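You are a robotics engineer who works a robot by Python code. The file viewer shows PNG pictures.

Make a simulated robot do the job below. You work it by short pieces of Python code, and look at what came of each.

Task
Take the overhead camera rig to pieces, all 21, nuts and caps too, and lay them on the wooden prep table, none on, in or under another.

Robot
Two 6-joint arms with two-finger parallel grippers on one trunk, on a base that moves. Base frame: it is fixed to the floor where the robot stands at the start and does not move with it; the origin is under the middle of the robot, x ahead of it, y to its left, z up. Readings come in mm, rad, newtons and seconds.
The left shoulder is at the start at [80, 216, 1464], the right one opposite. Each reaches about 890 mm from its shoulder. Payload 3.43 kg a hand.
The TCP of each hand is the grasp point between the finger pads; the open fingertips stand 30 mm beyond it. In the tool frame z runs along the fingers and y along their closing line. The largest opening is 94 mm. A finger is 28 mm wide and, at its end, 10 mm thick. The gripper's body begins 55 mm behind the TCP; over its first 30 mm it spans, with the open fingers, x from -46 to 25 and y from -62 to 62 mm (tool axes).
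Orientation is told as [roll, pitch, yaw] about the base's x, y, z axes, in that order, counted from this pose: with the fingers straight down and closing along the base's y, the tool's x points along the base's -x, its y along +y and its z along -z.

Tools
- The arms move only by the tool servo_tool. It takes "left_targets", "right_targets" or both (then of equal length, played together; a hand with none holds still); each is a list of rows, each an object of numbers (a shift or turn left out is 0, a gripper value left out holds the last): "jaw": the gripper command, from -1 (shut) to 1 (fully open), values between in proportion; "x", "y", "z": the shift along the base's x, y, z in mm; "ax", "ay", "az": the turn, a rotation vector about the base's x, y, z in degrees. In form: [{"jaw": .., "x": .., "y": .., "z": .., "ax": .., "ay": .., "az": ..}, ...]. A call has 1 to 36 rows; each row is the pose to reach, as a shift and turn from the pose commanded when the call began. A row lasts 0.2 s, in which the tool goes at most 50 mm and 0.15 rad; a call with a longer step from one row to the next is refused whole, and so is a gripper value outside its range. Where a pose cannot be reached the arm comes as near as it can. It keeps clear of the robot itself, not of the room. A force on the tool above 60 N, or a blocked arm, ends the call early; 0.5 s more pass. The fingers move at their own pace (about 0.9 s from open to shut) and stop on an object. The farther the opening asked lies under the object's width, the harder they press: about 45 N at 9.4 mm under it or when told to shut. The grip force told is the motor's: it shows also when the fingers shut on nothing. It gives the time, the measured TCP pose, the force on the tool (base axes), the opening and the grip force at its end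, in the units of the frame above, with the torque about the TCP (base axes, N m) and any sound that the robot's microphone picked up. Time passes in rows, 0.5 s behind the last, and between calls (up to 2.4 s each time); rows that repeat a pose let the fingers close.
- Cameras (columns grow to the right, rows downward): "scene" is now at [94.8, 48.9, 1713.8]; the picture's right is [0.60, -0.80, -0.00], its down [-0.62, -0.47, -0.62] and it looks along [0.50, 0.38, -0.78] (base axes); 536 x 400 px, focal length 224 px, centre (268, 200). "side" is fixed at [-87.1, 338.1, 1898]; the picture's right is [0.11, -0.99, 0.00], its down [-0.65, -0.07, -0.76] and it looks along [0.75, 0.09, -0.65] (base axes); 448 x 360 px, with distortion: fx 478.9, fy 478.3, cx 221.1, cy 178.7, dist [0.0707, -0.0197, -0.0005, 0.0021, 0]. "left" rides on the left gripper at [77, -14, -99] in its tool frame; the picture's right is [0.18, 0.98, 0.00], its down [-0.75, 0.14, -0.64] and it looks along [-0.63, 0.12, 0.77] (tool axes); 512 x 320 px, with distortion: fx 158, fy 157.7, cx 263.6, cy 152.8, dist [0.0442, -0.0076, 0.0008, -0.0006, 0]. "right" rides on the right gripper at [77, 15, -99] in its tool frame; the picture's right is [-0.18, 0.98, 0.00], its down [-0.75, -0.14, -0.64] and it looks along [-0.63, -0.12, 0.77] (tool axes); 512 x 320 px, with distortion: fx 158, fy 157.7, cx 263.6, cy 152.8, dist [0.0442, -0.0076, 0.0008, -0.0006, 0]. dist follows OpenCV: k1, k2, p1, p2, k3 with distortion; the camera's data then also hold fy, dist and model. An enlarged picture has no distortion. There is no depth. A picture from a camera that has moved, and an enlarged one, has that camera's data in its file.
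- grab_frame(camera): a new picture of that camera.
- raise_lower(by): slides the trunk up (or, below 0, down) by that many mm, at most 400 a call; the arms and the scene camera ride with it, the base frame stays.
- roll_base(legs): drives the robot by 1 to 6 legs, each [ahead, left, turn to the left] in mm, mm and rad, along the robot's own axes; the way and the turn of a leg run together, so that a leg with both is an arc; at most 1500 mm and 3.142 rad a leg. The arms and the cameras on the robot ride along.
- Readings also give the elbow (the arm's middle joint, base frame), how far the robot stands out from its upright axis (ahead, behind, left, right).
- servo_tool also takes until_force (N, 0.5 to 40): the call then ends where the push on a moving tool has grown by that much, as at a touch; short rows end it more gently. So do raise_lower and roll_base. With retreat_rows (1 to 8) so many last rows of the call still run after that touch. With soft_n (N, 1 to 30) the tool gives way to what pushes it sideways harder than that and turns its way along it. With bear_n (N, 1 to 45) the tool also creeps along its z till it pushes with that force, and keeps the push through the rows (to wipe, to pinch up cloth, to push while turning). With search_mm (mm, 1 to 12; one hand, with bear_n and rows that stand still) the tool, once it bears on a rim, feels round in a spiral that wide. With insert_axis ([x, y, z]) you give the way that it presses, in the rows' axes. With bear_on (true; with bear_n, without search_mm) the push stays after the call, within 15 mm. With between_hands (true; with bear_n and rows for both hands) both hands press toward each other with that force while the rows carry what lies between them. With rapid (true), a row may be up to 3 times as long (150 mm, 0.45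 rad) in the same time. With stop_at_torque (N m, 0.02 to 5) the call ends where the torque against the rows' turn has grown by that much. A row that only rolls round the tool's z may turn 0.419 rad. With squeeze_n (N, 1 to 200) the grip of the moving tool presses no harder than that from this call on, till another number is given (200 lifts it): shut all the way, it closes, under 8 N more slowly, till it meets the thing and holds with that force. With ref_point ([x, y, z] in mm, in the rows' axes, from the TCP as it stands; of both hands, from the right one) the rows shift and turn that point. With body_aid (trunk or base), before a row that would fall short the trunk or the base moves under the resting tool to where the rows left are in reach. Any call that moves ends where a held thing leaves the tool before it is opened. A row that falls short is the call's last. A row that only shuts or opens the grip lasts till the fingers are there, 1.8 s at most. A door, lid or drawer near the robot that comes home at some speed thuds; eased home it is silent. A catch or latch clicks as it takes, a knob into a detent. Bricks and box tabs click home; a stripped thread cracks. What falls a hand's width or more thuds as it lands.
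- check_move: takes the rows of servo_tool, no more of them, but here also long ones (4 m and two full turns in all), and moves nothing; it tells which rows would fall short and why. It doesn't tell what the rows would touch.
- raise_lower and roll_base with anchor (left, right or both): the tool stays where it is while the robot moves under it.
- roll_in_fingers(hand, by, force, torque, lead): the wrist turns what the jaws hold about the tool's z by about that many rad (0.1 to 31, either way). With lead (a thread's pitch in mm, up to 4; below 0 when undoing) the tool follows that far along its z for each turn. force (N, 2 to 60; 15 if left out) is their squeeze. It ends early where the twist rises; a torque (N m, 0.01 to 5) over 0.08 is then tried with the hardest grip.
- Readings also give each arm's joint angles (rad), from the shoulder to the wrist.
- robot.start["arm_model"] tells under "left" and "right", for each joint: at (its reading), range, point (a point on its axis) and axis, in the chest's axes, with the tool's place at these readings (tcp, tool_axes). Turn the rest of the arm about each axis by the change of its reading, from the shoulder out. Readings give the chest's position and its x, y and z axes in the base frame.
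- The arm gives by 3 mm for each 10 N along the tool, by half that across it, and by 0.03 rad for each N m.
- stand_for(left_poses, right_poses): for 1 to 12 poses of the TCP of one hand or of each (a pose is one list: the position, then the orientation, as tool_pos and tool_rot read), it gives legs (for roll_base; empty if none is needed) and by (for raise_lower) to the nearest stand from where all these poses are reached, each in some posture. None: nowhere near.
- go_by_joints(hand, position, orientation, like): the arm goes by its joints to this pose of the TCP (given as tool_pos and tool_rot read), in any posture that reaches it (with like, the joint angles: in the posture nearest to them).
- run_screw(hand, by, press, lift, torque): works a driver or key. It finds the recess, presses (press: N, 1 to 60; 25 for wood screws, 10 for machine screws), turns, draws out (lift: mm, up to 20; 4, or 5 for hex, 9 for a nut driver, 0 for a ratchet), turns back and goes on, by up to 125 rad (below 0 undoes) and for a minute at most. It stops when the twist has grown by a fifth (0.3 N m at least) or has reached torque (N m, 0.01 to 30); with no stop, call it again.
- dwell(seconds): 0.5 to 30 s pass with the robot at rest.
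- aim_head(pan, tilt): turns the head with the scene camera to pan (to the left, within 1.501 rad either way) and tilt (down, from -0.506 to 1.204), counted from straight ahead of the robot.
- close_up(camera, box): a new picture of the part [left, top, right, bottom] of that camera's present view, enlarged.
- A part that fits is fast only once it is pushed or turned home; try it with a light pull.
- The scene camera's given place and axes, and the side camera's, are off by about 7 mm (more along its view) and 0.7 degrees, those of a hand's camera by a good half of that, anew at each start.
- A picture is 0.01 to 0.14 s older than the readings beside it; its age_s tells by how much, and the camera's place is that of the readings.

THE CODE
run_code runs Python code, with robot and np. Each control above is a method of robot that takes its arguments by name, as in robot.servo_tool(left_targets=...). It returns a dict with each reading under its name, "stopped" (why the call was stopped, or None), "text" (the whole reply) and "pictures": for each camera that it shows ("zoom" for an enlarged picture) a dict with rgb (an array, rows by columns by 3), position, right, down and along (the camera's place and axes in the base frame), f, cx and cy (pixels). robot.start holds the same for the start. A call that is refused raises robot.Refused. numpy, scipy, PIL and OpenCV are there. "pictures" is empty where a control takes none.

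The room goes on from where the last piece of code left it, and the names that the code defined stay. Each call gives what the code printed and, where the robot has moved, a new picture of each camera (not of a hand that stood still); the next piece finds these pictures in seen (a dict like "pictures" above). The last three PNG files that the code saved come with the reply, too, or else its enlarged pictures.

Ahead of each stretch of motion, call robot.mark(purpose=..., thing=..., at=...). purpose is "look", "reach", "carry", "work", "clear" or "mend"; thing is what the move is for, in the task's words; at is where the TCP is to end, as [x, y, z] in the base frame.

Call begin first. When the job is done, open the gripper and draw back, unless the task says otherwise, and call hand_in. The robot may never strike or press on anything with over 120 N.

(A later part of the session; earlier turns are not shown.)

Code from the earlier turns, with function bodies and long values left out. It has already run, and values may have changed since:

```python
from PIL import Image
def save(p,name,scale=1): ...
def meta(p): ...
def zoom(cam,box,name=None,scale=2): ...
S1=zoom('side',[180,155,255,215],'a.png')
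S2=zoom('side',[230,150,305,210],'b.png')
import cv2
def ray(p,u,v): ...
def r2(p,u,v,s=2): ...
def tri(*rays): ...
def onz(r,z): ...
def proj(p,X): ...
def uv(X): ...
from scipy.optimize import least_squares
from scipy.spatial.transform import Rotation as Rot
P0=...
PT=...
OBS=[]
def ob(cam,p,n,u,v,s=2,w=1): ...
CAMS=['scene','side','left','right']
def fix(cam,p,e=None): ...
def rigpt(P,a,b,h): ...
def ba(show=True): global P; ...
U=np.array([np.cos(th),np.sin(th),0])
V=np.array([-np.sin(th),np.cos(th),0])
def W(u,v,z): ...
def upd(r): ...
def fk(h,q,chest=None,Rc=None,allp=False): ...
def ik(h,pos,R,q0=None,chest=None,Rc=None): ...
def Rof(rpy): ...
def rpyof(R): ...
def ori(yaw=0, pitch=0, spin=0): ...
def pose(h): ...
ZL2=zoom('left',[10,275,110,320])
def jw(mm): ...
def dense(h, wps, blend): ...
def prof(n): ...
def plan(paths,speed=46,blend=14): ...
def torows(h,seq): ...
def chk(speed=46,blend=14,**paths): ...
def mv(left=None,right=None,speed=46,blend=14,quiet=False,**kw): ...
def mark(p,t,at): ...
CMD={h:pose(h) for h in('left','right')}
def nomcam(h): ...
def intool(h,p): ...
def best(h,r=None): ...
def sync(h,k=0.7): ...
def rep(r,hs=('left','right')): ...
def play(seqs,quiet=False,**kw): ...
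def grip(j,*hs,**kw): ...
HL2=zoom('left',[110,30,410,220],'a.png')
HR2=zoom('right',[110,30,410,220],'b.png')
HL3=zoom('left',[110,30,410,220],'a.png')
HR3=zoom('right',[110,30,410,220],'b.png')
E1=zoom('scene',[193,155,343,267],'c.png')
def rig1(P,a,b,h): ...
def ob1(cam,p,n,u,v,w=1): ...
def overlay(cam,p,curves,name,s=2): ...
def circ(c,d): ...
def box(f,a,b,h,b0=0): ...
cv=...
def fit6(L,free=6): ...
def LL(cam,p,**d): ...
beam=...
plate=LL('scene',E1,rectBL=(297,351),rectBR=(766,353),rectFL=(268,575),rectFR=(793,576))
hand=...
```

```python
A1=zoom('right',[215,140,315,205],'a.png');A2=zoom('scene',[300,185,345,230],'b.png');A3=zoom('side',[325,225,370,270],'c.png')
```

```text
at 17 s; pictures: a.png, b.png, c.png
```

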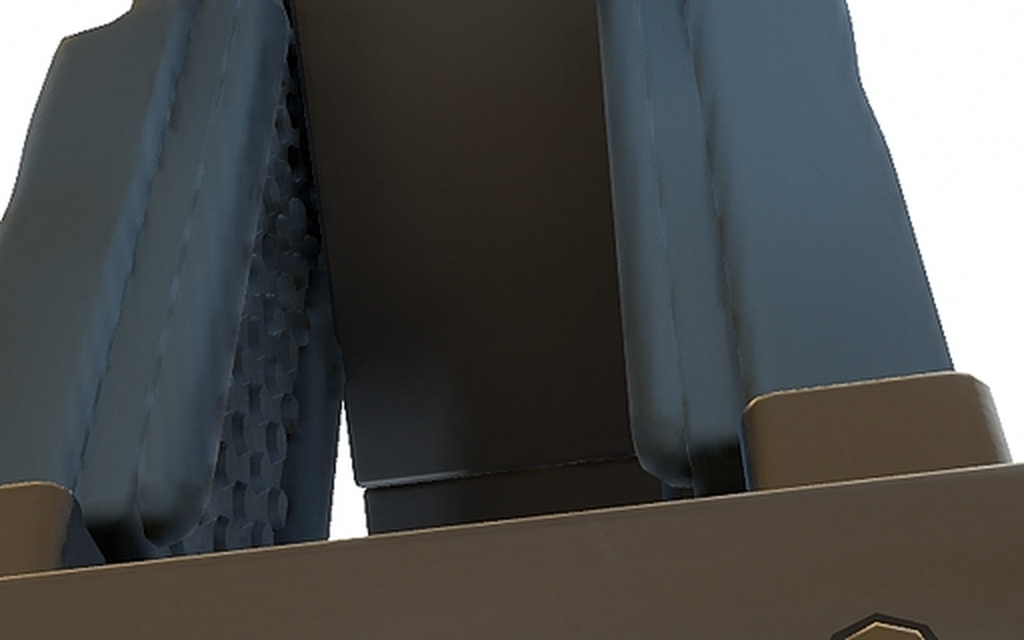

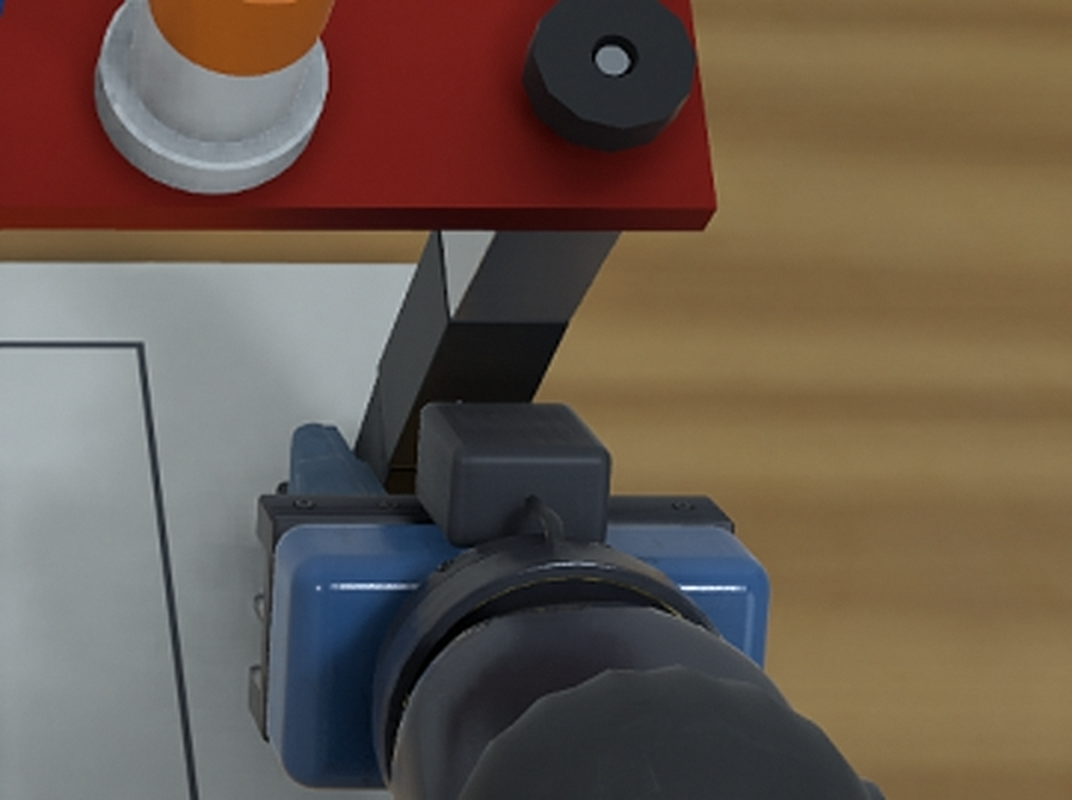

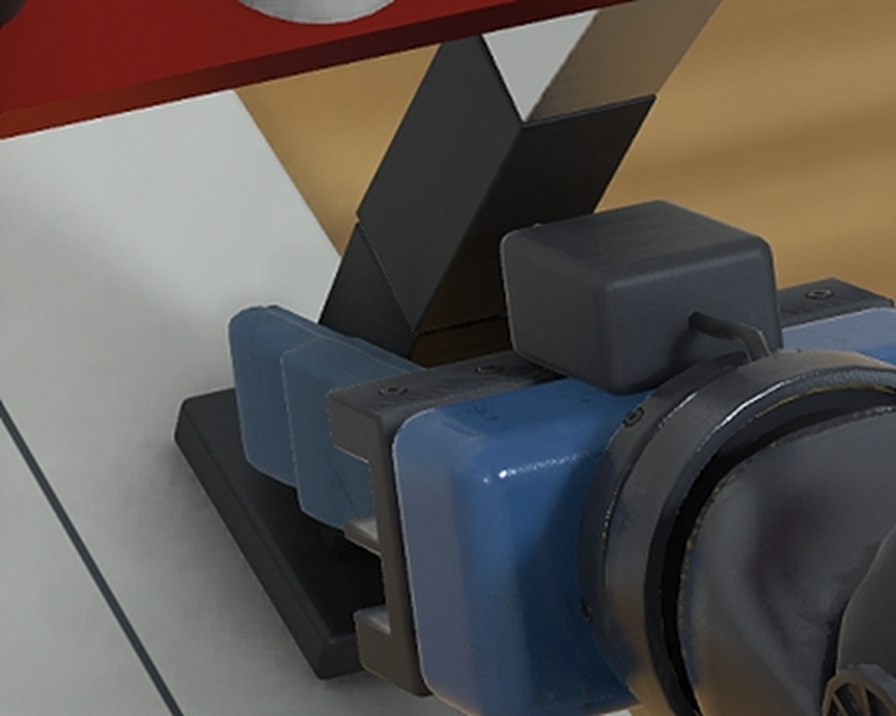

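```python
A4=zoom('left',[215,140,315,205],'a.png');A5=zoom('scene',[195,185,240,230],'b.png');A6=zoom('side',[192,250,237,295],'c.png')
```

```text
at 17 s; pictures: a.png, b.png, c.png
```

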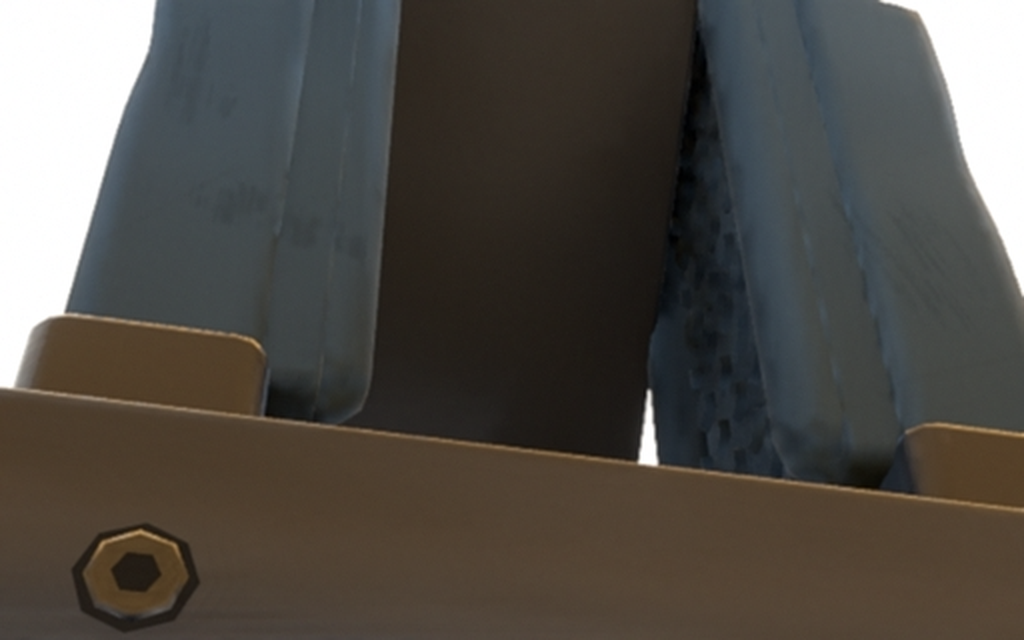

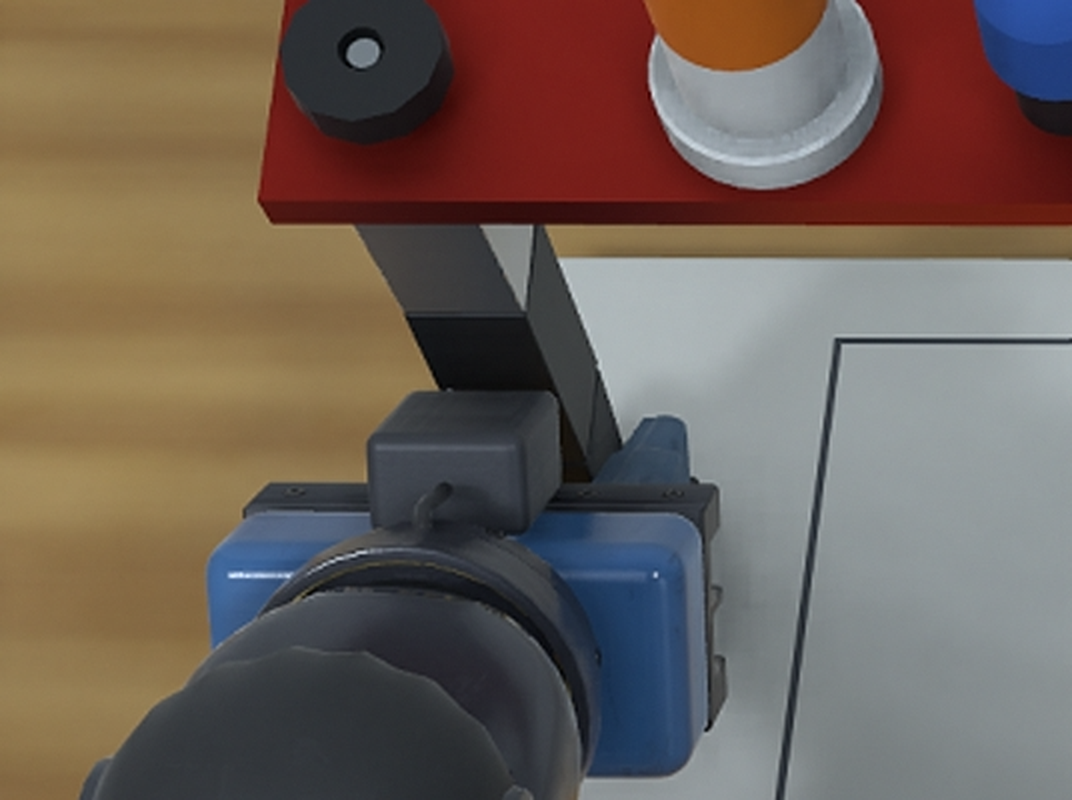

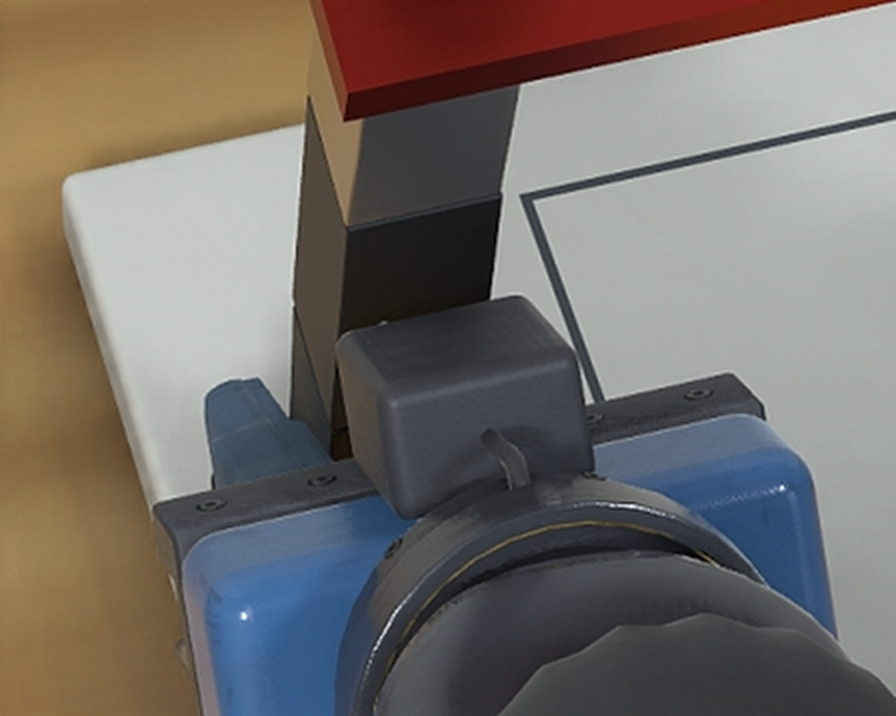

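```python
def onv(r,v):
    o,d=r;return uv(o+d*(v-o@V)/(d@V))
def R2(cam,p,u,v): return r2(fix(cam,p),u,v)
vR=-45.13-195.05;vL=-45.13+195.05
print('R midFL',uv(tri(R2('side',A3,414,333),R2('scene',A2,389,467))[0]))
print('R midBL',uv(tri(R2('side',A3,357,218),R2('scene',A2,378,366))[0]))
print('R tanFL',uv(tri(R2('side',A3,523,123),R2('scene',A2,452,322))[0]))
print('R tanFR',uv(tri(R2('side',A3,656,95),R2('scene',A2,568,323))[0]))
print('L tanFL',uv(tri(R2('side',A6,346,229),R2('scene',A5,406,315))[0]))
print('L tanFR',uv(tri(R2('side',A6,502,193),R2('scene',A5,526,315))[0]))
def uz(*rays):
    A=[];b=[]
    for o,d in rays:
        n=np.array([-d[2],d@U]);n/=np.linalg.norm(n);A.append(n);b.append(n@np.array([o@U,o[2]]))
    return np.linalg.lstsq(np.array(A),np.array(b),rcond=None)[0].round(1)
print('R mid front edge',uz(R2('right',A1,356,485),R2('scene',A2,400,467)),uz(R2('right',A1,630,455),R2('side',A3,414,333)))
for cam,p,a in(('right',HR3,(436,246)),('right',HR3,(540,226)),('left',HL3,(505,226)),('left',HL3,(607,244)),('right',HR2,(428,235)),('left',HL2,(508,214))):
    o,d=R2(cam,p,*a);u0=811.3 if p is HR3 or p is HL3 else 938.7;print(cam,uv(o+d*(u0-o@U)/(d@U)))
print([uv(best(h)[0]) for h in('left','right')],[uv(CMD[h][0]) for h in CMD])
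A7=zoom('right',[205,60,295,120],'a.png');A8=zoom('left',[235,60,325,120],'b.png')
for p,n in((A7,'a.png'),(A8,'b.png')):
    Image.fromarray((255*(p['rgb']/255.)**.5).astype(np.uint8)).resize((1024,640),Image.LANCZOS).save(n)
```

```text
R midFL [ 803.6 -227.6  899.4]
R midBL [ 826.6 -227.2  905.2]
R tanFL [ 790.5 -228.3  965. ]
R tanFR [ 788.7 -251.3  967. ]
L tanFL [789.8 162.2 964.4]
L tanFR [789.1 137.4 965.5]
R mid front edge [803.4 899.6] [803.3 899.8]
right [ 811.3 -253.   833.2]
right [ 811.3 -228.7  833. ]
left [811.3 137.3 831.6]
left [811.3 161.8 831.4]
right [ 938.7 -253.8  831. ]
left [938.7 135.8 831.1]
[array([810.4, 149.7, 869.9]), array([ 809.6, -240.7,  871.2])] [array([805.5, 148.7, 871. ]), array([ 804.5, -241.4,  871. ])]
at 17 s; pictures: a.png, b.png
```

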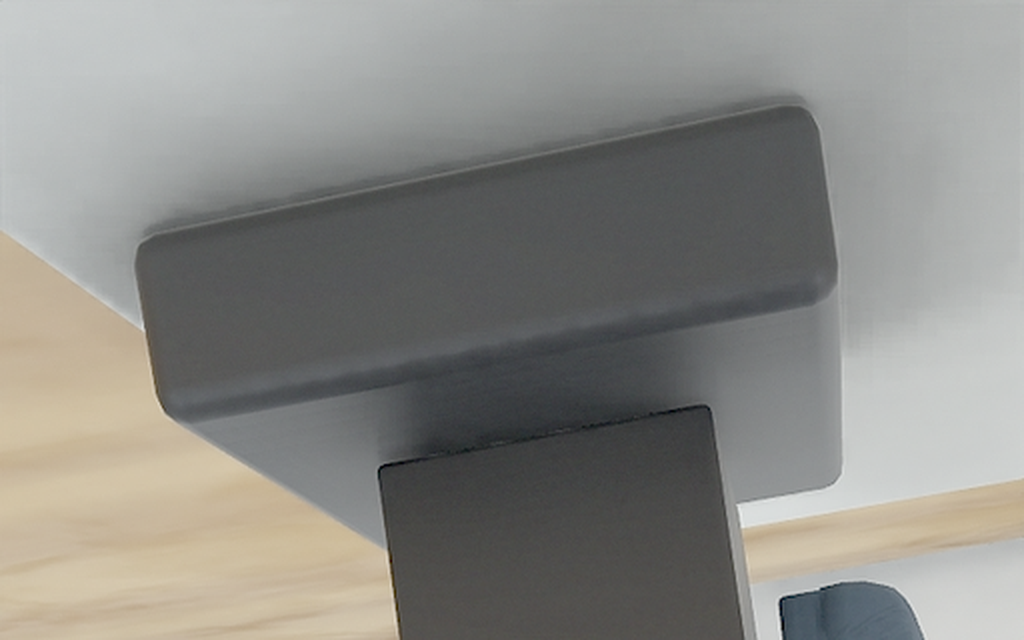

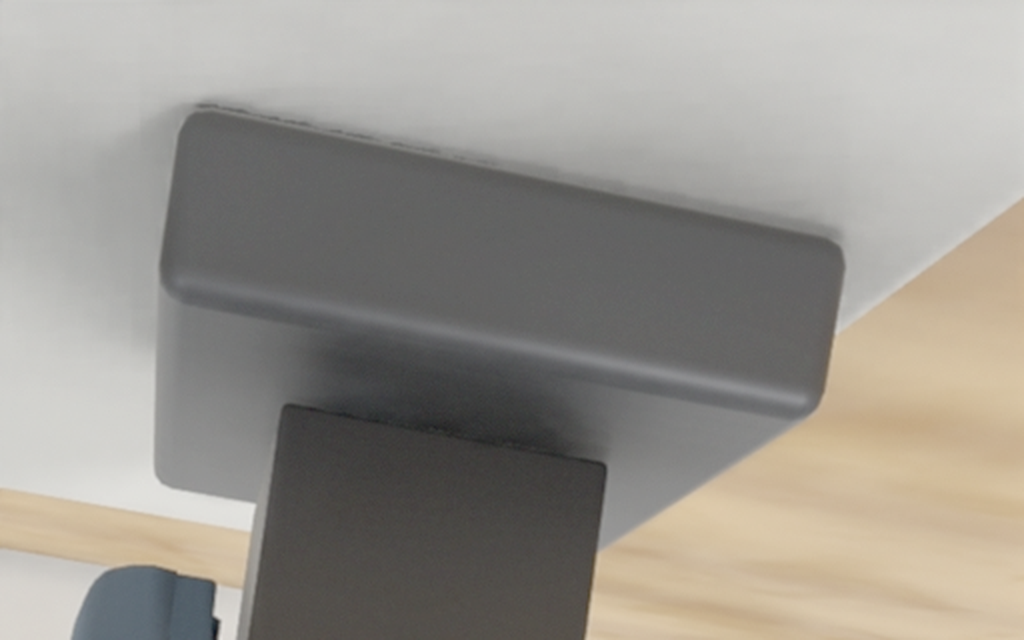

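```python
mark('clear','overhead camera rig',CMD['left'][0])
r=grip(jw(48),'left','right')
E2=zoom('scene',[193,155,343,267],'a.png');HR4=zoom('right',[180,90,350,200],'b.png')
```

```text
t 19.0 stopped: None | chest z 1344.4
  left uvz [811.8 149.4 869.8] rot [  0.  -54.4  22.5] F [ 0.2 -0.6  0.6] T [-0.01, 0.02, 0.0] w 48.3 g 0.1 q [-0.06, 0.18, 0.0, 1.49, -0.06, -0.73, 0.08]
  right uvz [ 808.3 -240.5  870.5] rot [  0.1 -54.9  22.6] F [-0.2  0.3  0.6] T [0.01, 0.03, 0.0] w 48.4 g 0.0 q [-0.04, 0.16, 0.0, 1.51, -0.06, -0.72, 0.08]
  >> ['left_mean force: [0.01, -0.11, 0.17]', 'right_mean force: [1.78, 0.42, 0.04]']
at 19 s; pictures: scene, right, left, side, a.png, b.png
```

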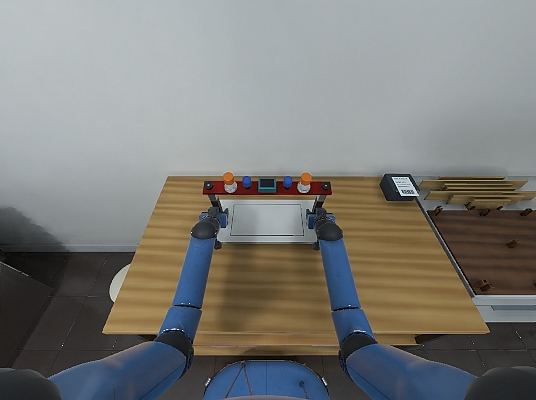

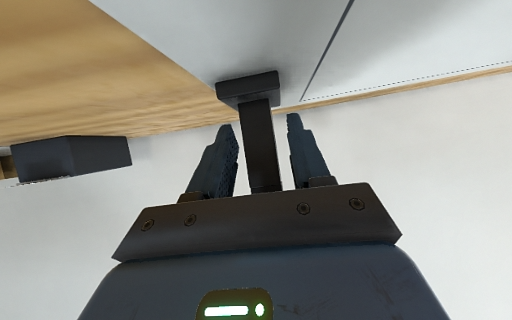

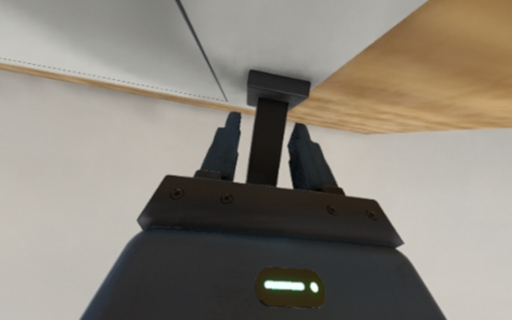

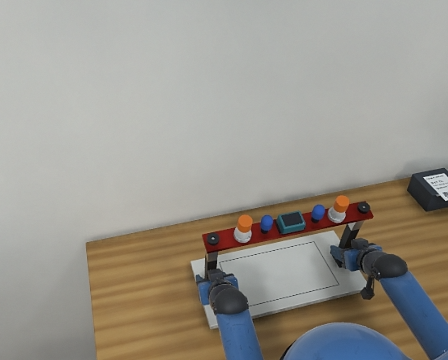

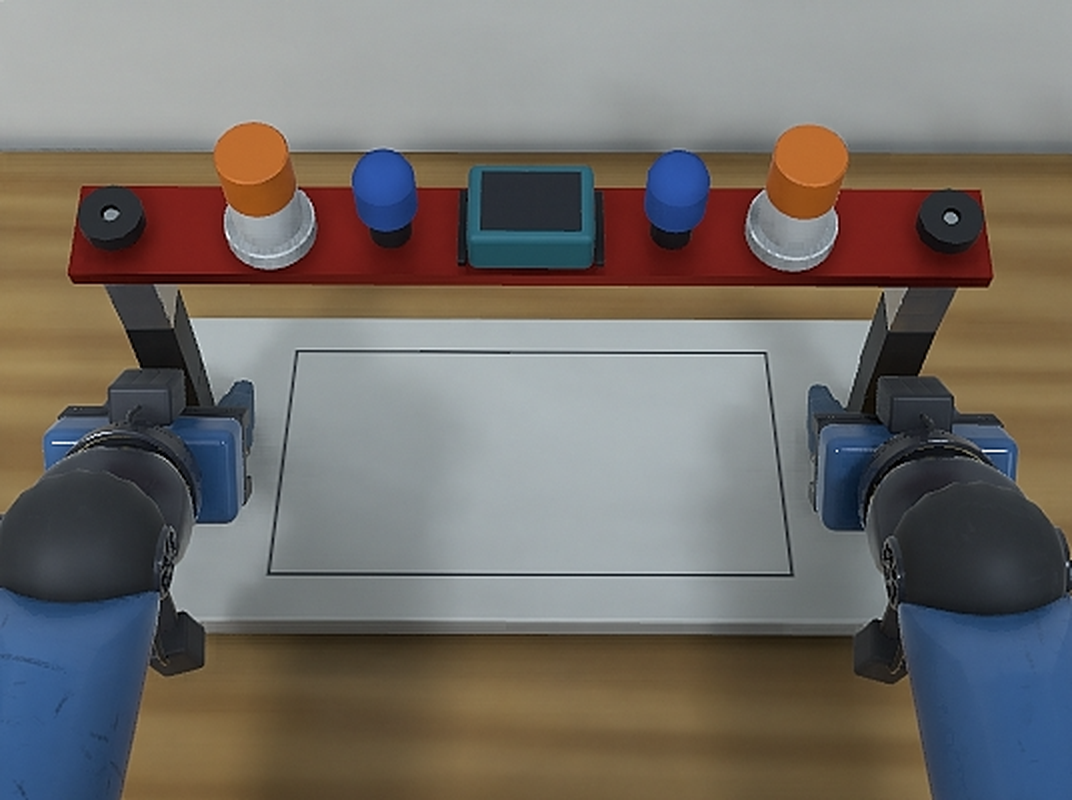

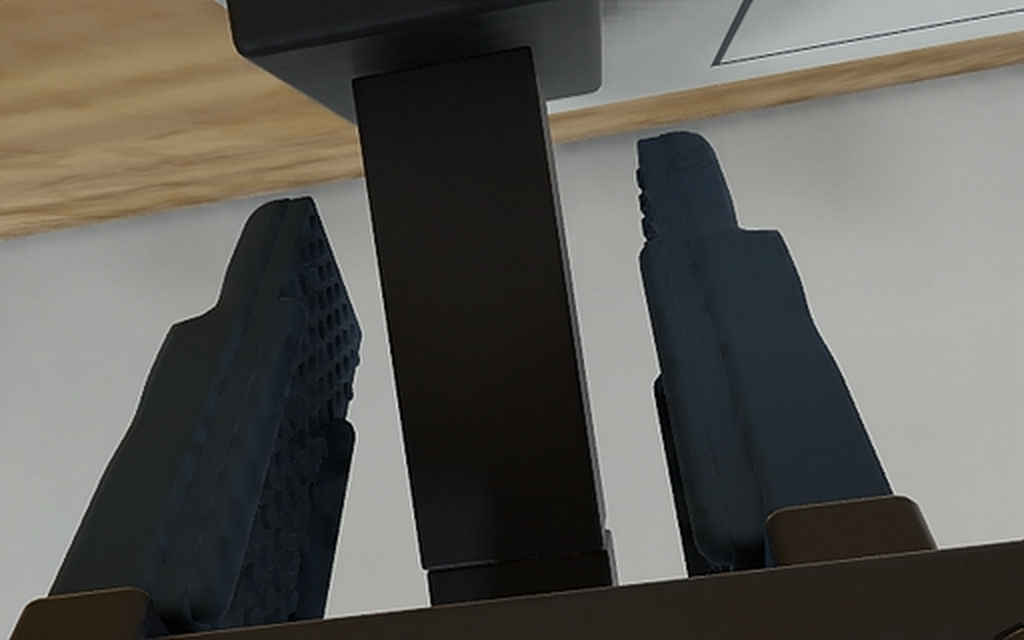

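```python
E3=zoom('scene',[193,155,343,267])
print(np.abs(E3['rgb'].astype(int)-E2['rgb']).mean())
beam=LL('scene',E2,BL=(80,185),BR=(982,189),FLtop=(67,271),FRtop=(994,275),nutL=(109,211),nutR=(951,215),orL=(252,153),orR=(811,156),scrBL=(482,171),scrBR=(581,172),scrFL=(480,230),scrFR=(582,231))
xb=fit6(beam)
cv=[circ(rigpt(P,0,b,h),d) for b,h,d in[(195,255,30),(195,245,30),(122,306.5,32),(122,278,32),(122,250,41),(122,240,41),(66,240,20),(66,260,28),(66,280,28)]]+[box(rigpt,20,29,268),box(rigpt,20,29,240)]
overlay('side',S1,cv,'a.png');overlay('side',S2,cv,'b.png');overlay('left',ZL2,cv+[circ(rigpt(P,0,122,220),30),circ(rigpt(P,0,66,225),10)],'c.png')
```

```text
0.7993345771144279
u,v,yaw,dz,pitch,roll [ 8.5166e+02 -4.4410e+01  1.4000e-01  8.2500e+00 -1.4630e+01  1.7000e-01] rms [0.3 0.5 0.5 0.7 0.4 0.7 0.7 0.6 0.4 0.6 0.3 0.5]
at 19 s; pictures: a.png, b.png, c.png
```

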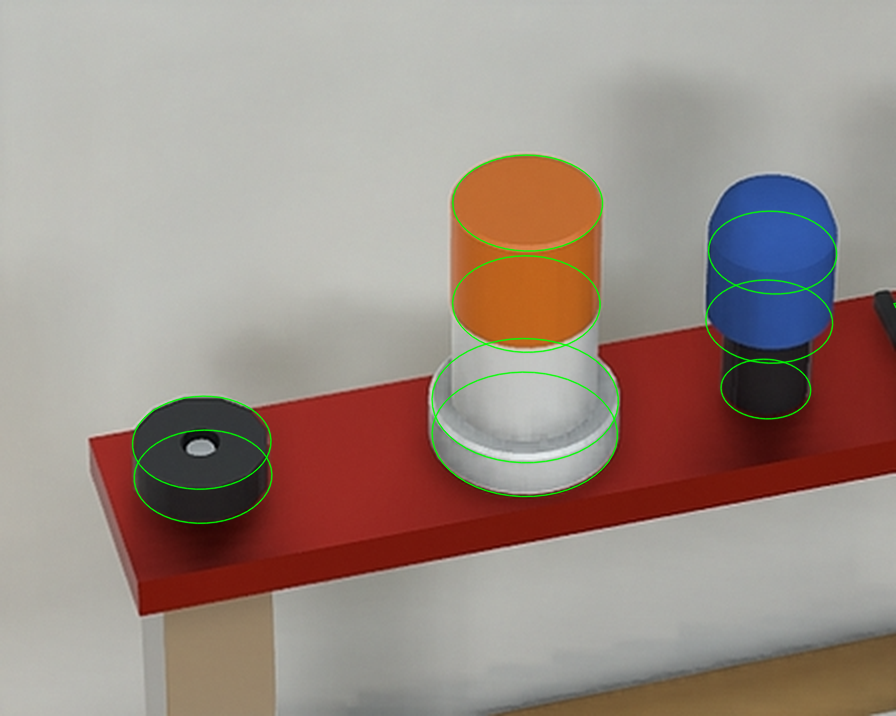

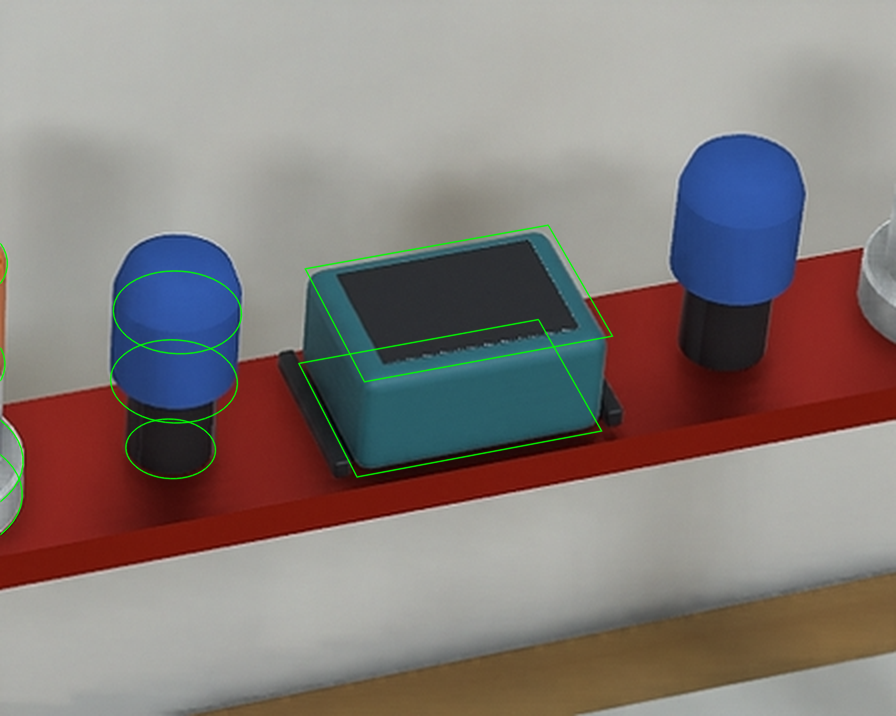

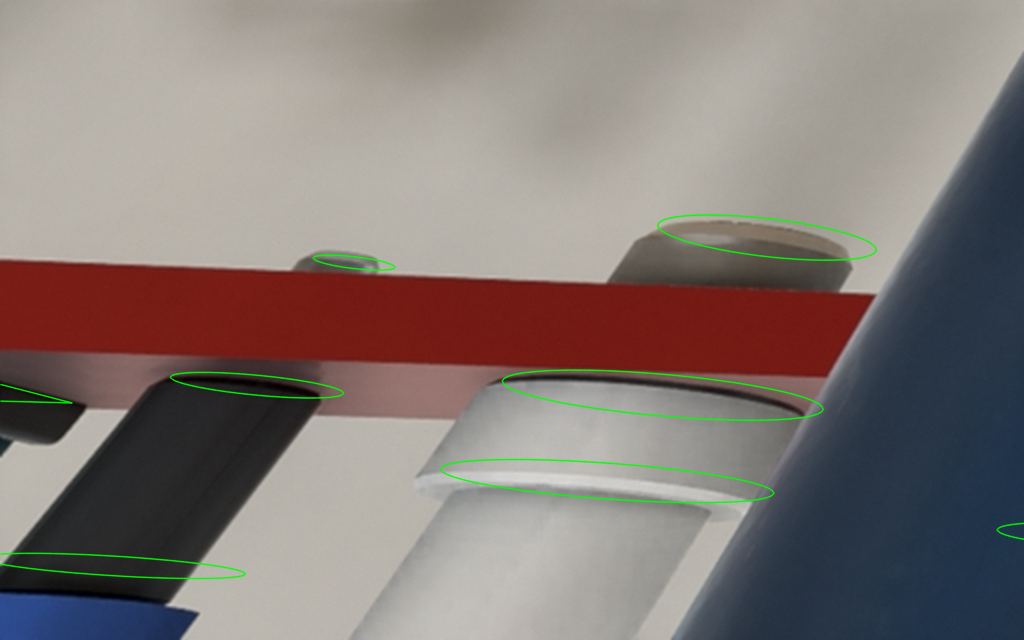

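```python
sync('left',1);sync('right',1)
mark('clear','overhead camera rig',W(690,150,895))
r=mv(left=[(W(760,149.6,872),),(W(690,150,895),ori(0,42))],right=[(W(760,-240.4,872),),(W(690,-240,895),ori(0,42))],speed=35)
mark('reach','nuts',W(770,150,1125))
r=upd(robot.raise_lower(by=150));rep(r)
CMD={h:best(h) for h in CMD}
E4=zoom('scene',[198,165,338,270],'a.png');S12=zoom('side',[185,185,385,345],'b.png')
pl={h:[(W(715,v,1120),ori(0,22,-55),jw(44)),(W(770,v,1125),ori(0,14,-90),jw(44))] for h,v in(('left',150.3),('right',-239.8))}
c=chk(**pl)
```

```text
t 20.8 stopped: None | chest z 1344.4
  left uvz [685.9 149.5 893.7] rot [ -0.1 -42.6  22.6] F [ 0.3 -0.   0. ] T [-0.01, 0.05, -0.01] w 48.3 g 0.0 q [-0.07, -0.07, 0.0, 1.96, -0.05, -1.15, 0.07]
  right uvz [ 686.4 -239.6  895.8] rot [ -0.1 -42.   22.5] F [ 0.2 -1.  -0.7] T [0.01, 0.0, 0.02] w 48.4 g 0.0 q [-0.06, -0.08, 0.0, 1.98, -0.05, -1.17, 0.07]
t 23.2 stopped: None | chest z 1494.3
  left uvz [ 685.6  148.9 1045. ] rot [ -0.1 -42.6  22.6] F [ 0.   0.3 -0.7] T [0.0, -0.03, -0.01] w 48.3 g 0.1 q [-0.07, -0.07, 0.0, 1.96, -0.05, -1.15, 0.07]
  right uvz [ 687.1 -240.3 1044.7] rot [ -0.1 -42.   22.5] F [-0.1 -0.6 -0.2] T [0.0, 0.01, -0.01] w 48.4 g 0.0 q [-0.06, -0.08, 0.0, 1.98, -0.05, -1.17, 0.07]
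check 14 every row is in reach
at 23 s; pictures: scene, right, left, side, a.png, b.png
```

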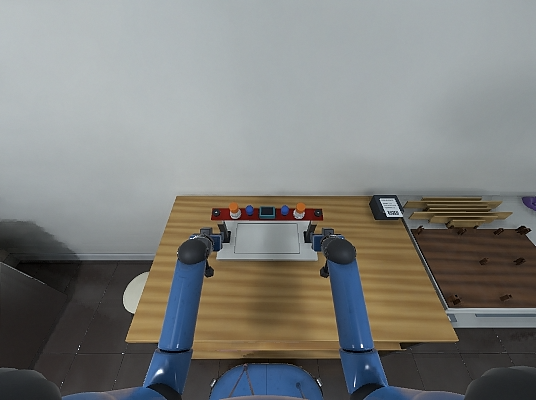

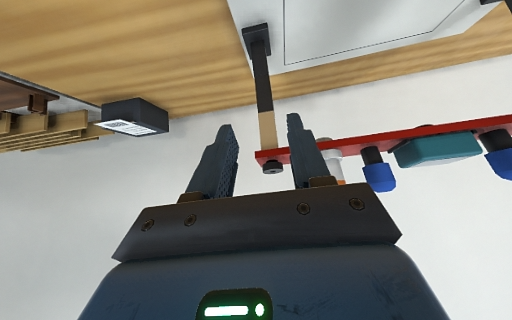

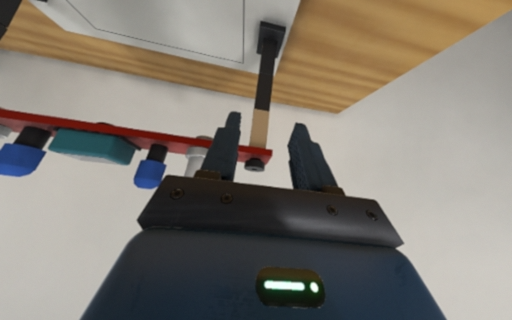

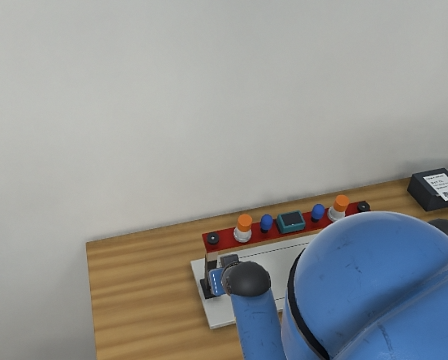

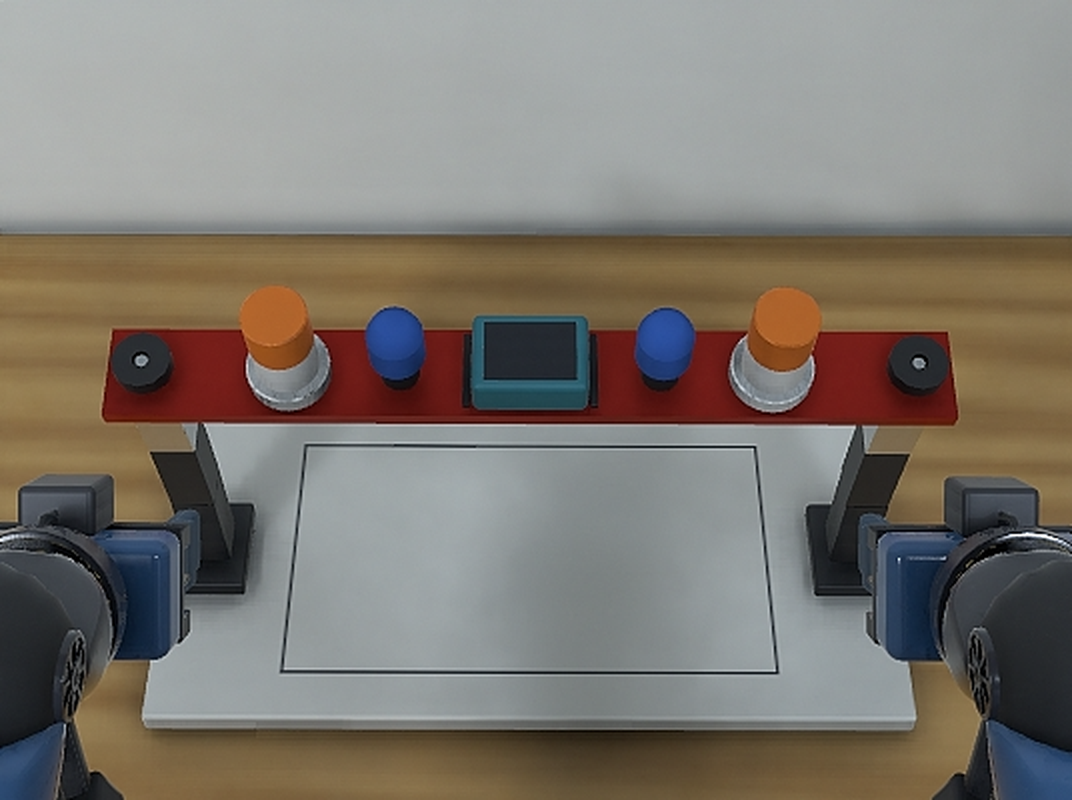

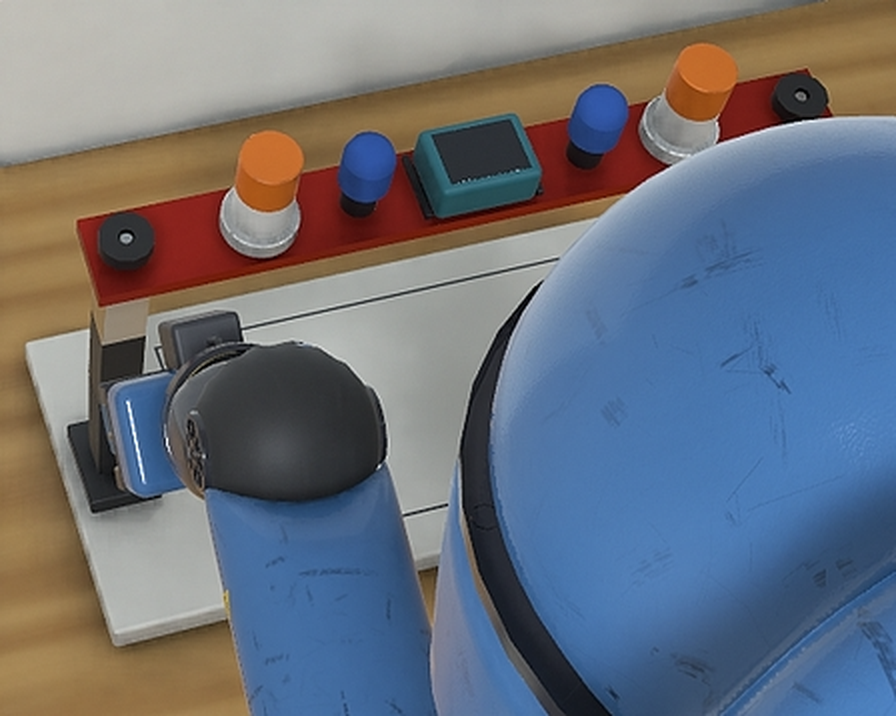

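```python
HR5=zoom('right',[225,105,335,185],'a.png');HL5=zoom('left',[200,105,310,185],'b.png');HR6=zoom('right',[215,10,335,90],'c.png')
beam=LL('scene',E4,BL=(112,328),BR=(947,332),FLtop=(102,411),FRtop=(959,415),nutL=(140,357),nutR=(920,361),orL=(274,313),orR=(787,316),scrBL=(485,322),scrBR=(575,322),scrFL=(484,379),scrFR=(576,379))+LL('side',S12,BL=(77,220),BR=(807,68),nutL=(125,236),nutR=(801,94),orL=(271,156),orR=(706,67))
xb=fit6(beam)
plate=LL('scene',E4,rectBL=(305,445),rectBR=(755,447),rectFL=(282,671),rectFR=(778,673));xp=fit6(plate,3)
```

```text
u,v,yaw,dz,pitch,roll [ 8.4797e+02 -4.5120e+01  7.0000e-02  6.0400e+00 -1.3280e+01 -1.0000e-02] rms [0.4 0.4 0.9 0.9 0.5 0.3 0.7 0.1 1.  0.9 0.7 0.5 0.4 0.5 0.5 0.3 0.3 0.6]
u,v,yaw,dz,pitch,roll [ 8.2316e+02 -4.5090e+01  1.3000e-01] rms [0.5 0.2 0.4 0.3]
at 23 s; pictures: a.png, b.png, c.png
```

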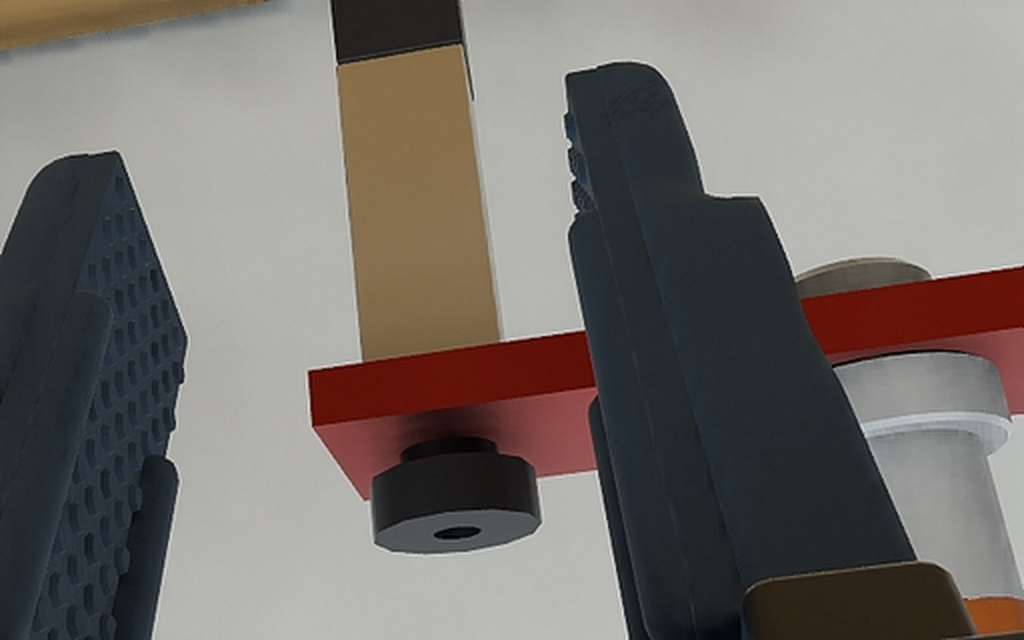

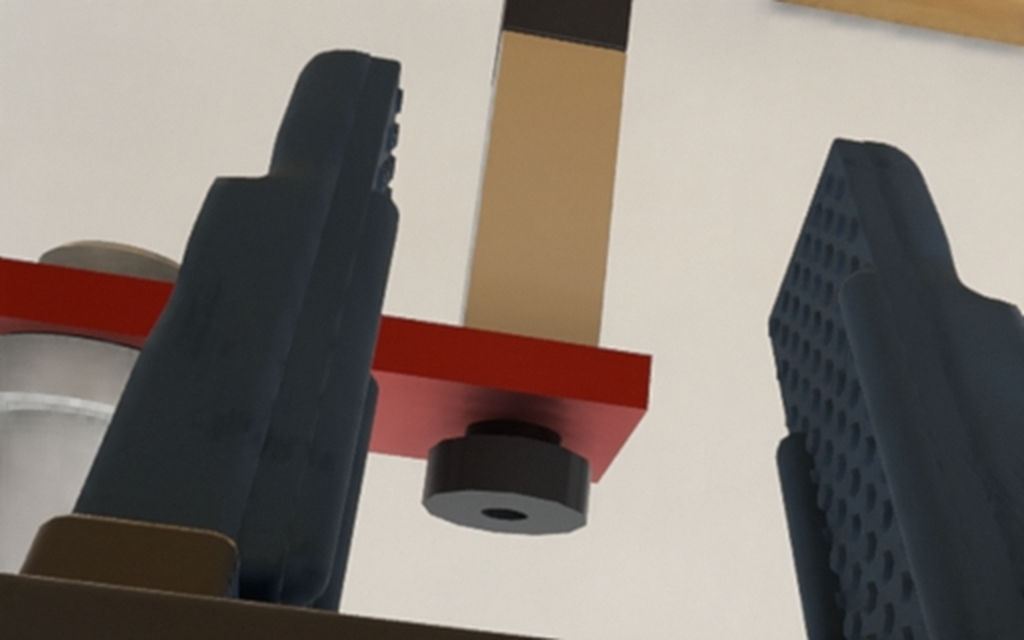

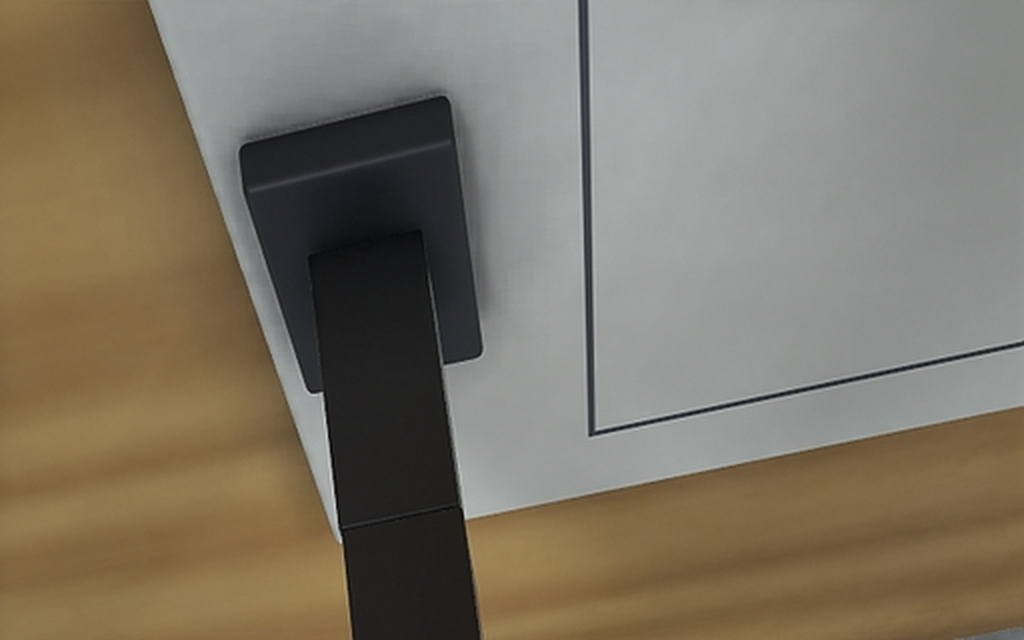

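```python
beam+=LL('right',HR5,FRbot=(307,371),FRtop=(311,427),nutR=(457,532))+LL('left',HL5,FLbot=(653,355),FLtop=(647,409),nutL=(504,513))
xb=fit6(beam)
def frame(x):
    x=np.r_[x,np.zeros(6-len(x))];return Rot.from_euler('ZYX',[22.5+x[2],x[4],x[5]],degrees=True).as_matrix(),W(x[0],x[1],P['zt']+x[3])
Rb,tb=frame(xb);Rp,tp=frame(xp)
NUT={'left':Rb@[0,195.1,255.2]+tb,'right':Rb@[0,-195.1,255.2]+tb};ax=Rb[:,2];lean=-xb[4]
NUT0={'left':Rp@[0,195.1,255.2]+tp,'right':Rp@[0,-195.1,255.2]+tp}
print({h:(uv(NUT[h]),uv(NUT0[h])) for h in NUT})
pl={h:[(W(715,NUT[h]@V,1120),ori(0,22,-55),jw(46)),(NUT[h]+55*ax,ori(0,lean,-90),jw(46))] for h in NUT}
mark('reach','nuts',NUT['left']+18*ax)
r=mv(**pl)
def tcpmarks(h):
    t,R=best(h);return [np.array([t+R[:,2]*a for a in(20,90)])]
for h,n in(('left','a.png'),('right','b.png')):
    z=zoom(h,[180,90,350,200]);overlay(h,z,tcpmarks(h)+[NUT[h]+(circ(np.zeros(3),29.5)@Rot.from_euler('z',-22.5,degrees=True).as_matrix().T)@Rb.T],n)
    print(h,uv(best(h)[0]),uv(CMD[h][0]))
```

```text
u,v,yaw,dz,pitch,roll [ 8.471e+02 -4.456e+01  1.400e-01  5.680e+00 -1.309e+01  1.600e-01] rms [0.5 0.3 1.  0.9 0.7 0.2 0.3 0.4 0.9 1.1 0.6 0.7 0.3 0.9 0.8 0.5 0.3 0.7
 2.1 2.1 1.6 1.  0.6 0.6]
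{'left': (array([ 788.7,  149.7, 1059.8]), array([ 822.7,  150. , 1060.3])), 'right': (array([ 789.9, -240.5, 1058.8]), array([ 823.6, -240.2, 1060.3]))}
t 26.5 stopped: None | chest z 1494.3
  left uvz [ 776.7  149.6 1112.1] rot [ 12.9   0.1 -67.6] F [-0.4 -0.3 -0.4] T [0.01, 0.02, -0.01] w 45.3 g 0.1 q [-0.05, 0.51, 0.0, 1.55, -0.01, -1.83, -1.53]
  right uvz [ 777.5 -239.9 1115. ] rot [ 12.9  -0.2 -67.4] F [-0.7  0.5 -0.2] T [0.01, -0.01, 0.02] w 45.1 g 0.0 q [-0.04, 0.51, 0.0, 1.56, -0.01, -1.84, 1.61]
left [ 776.6  149.6 1112.8] [ 776.3  149.5 1113.4]
right [ 777.8 -240.1 1114.1] [ 777.5 -240.7 1112.3]
at 27 s; pictures: scene, right, left, side, a.png, b.png
```

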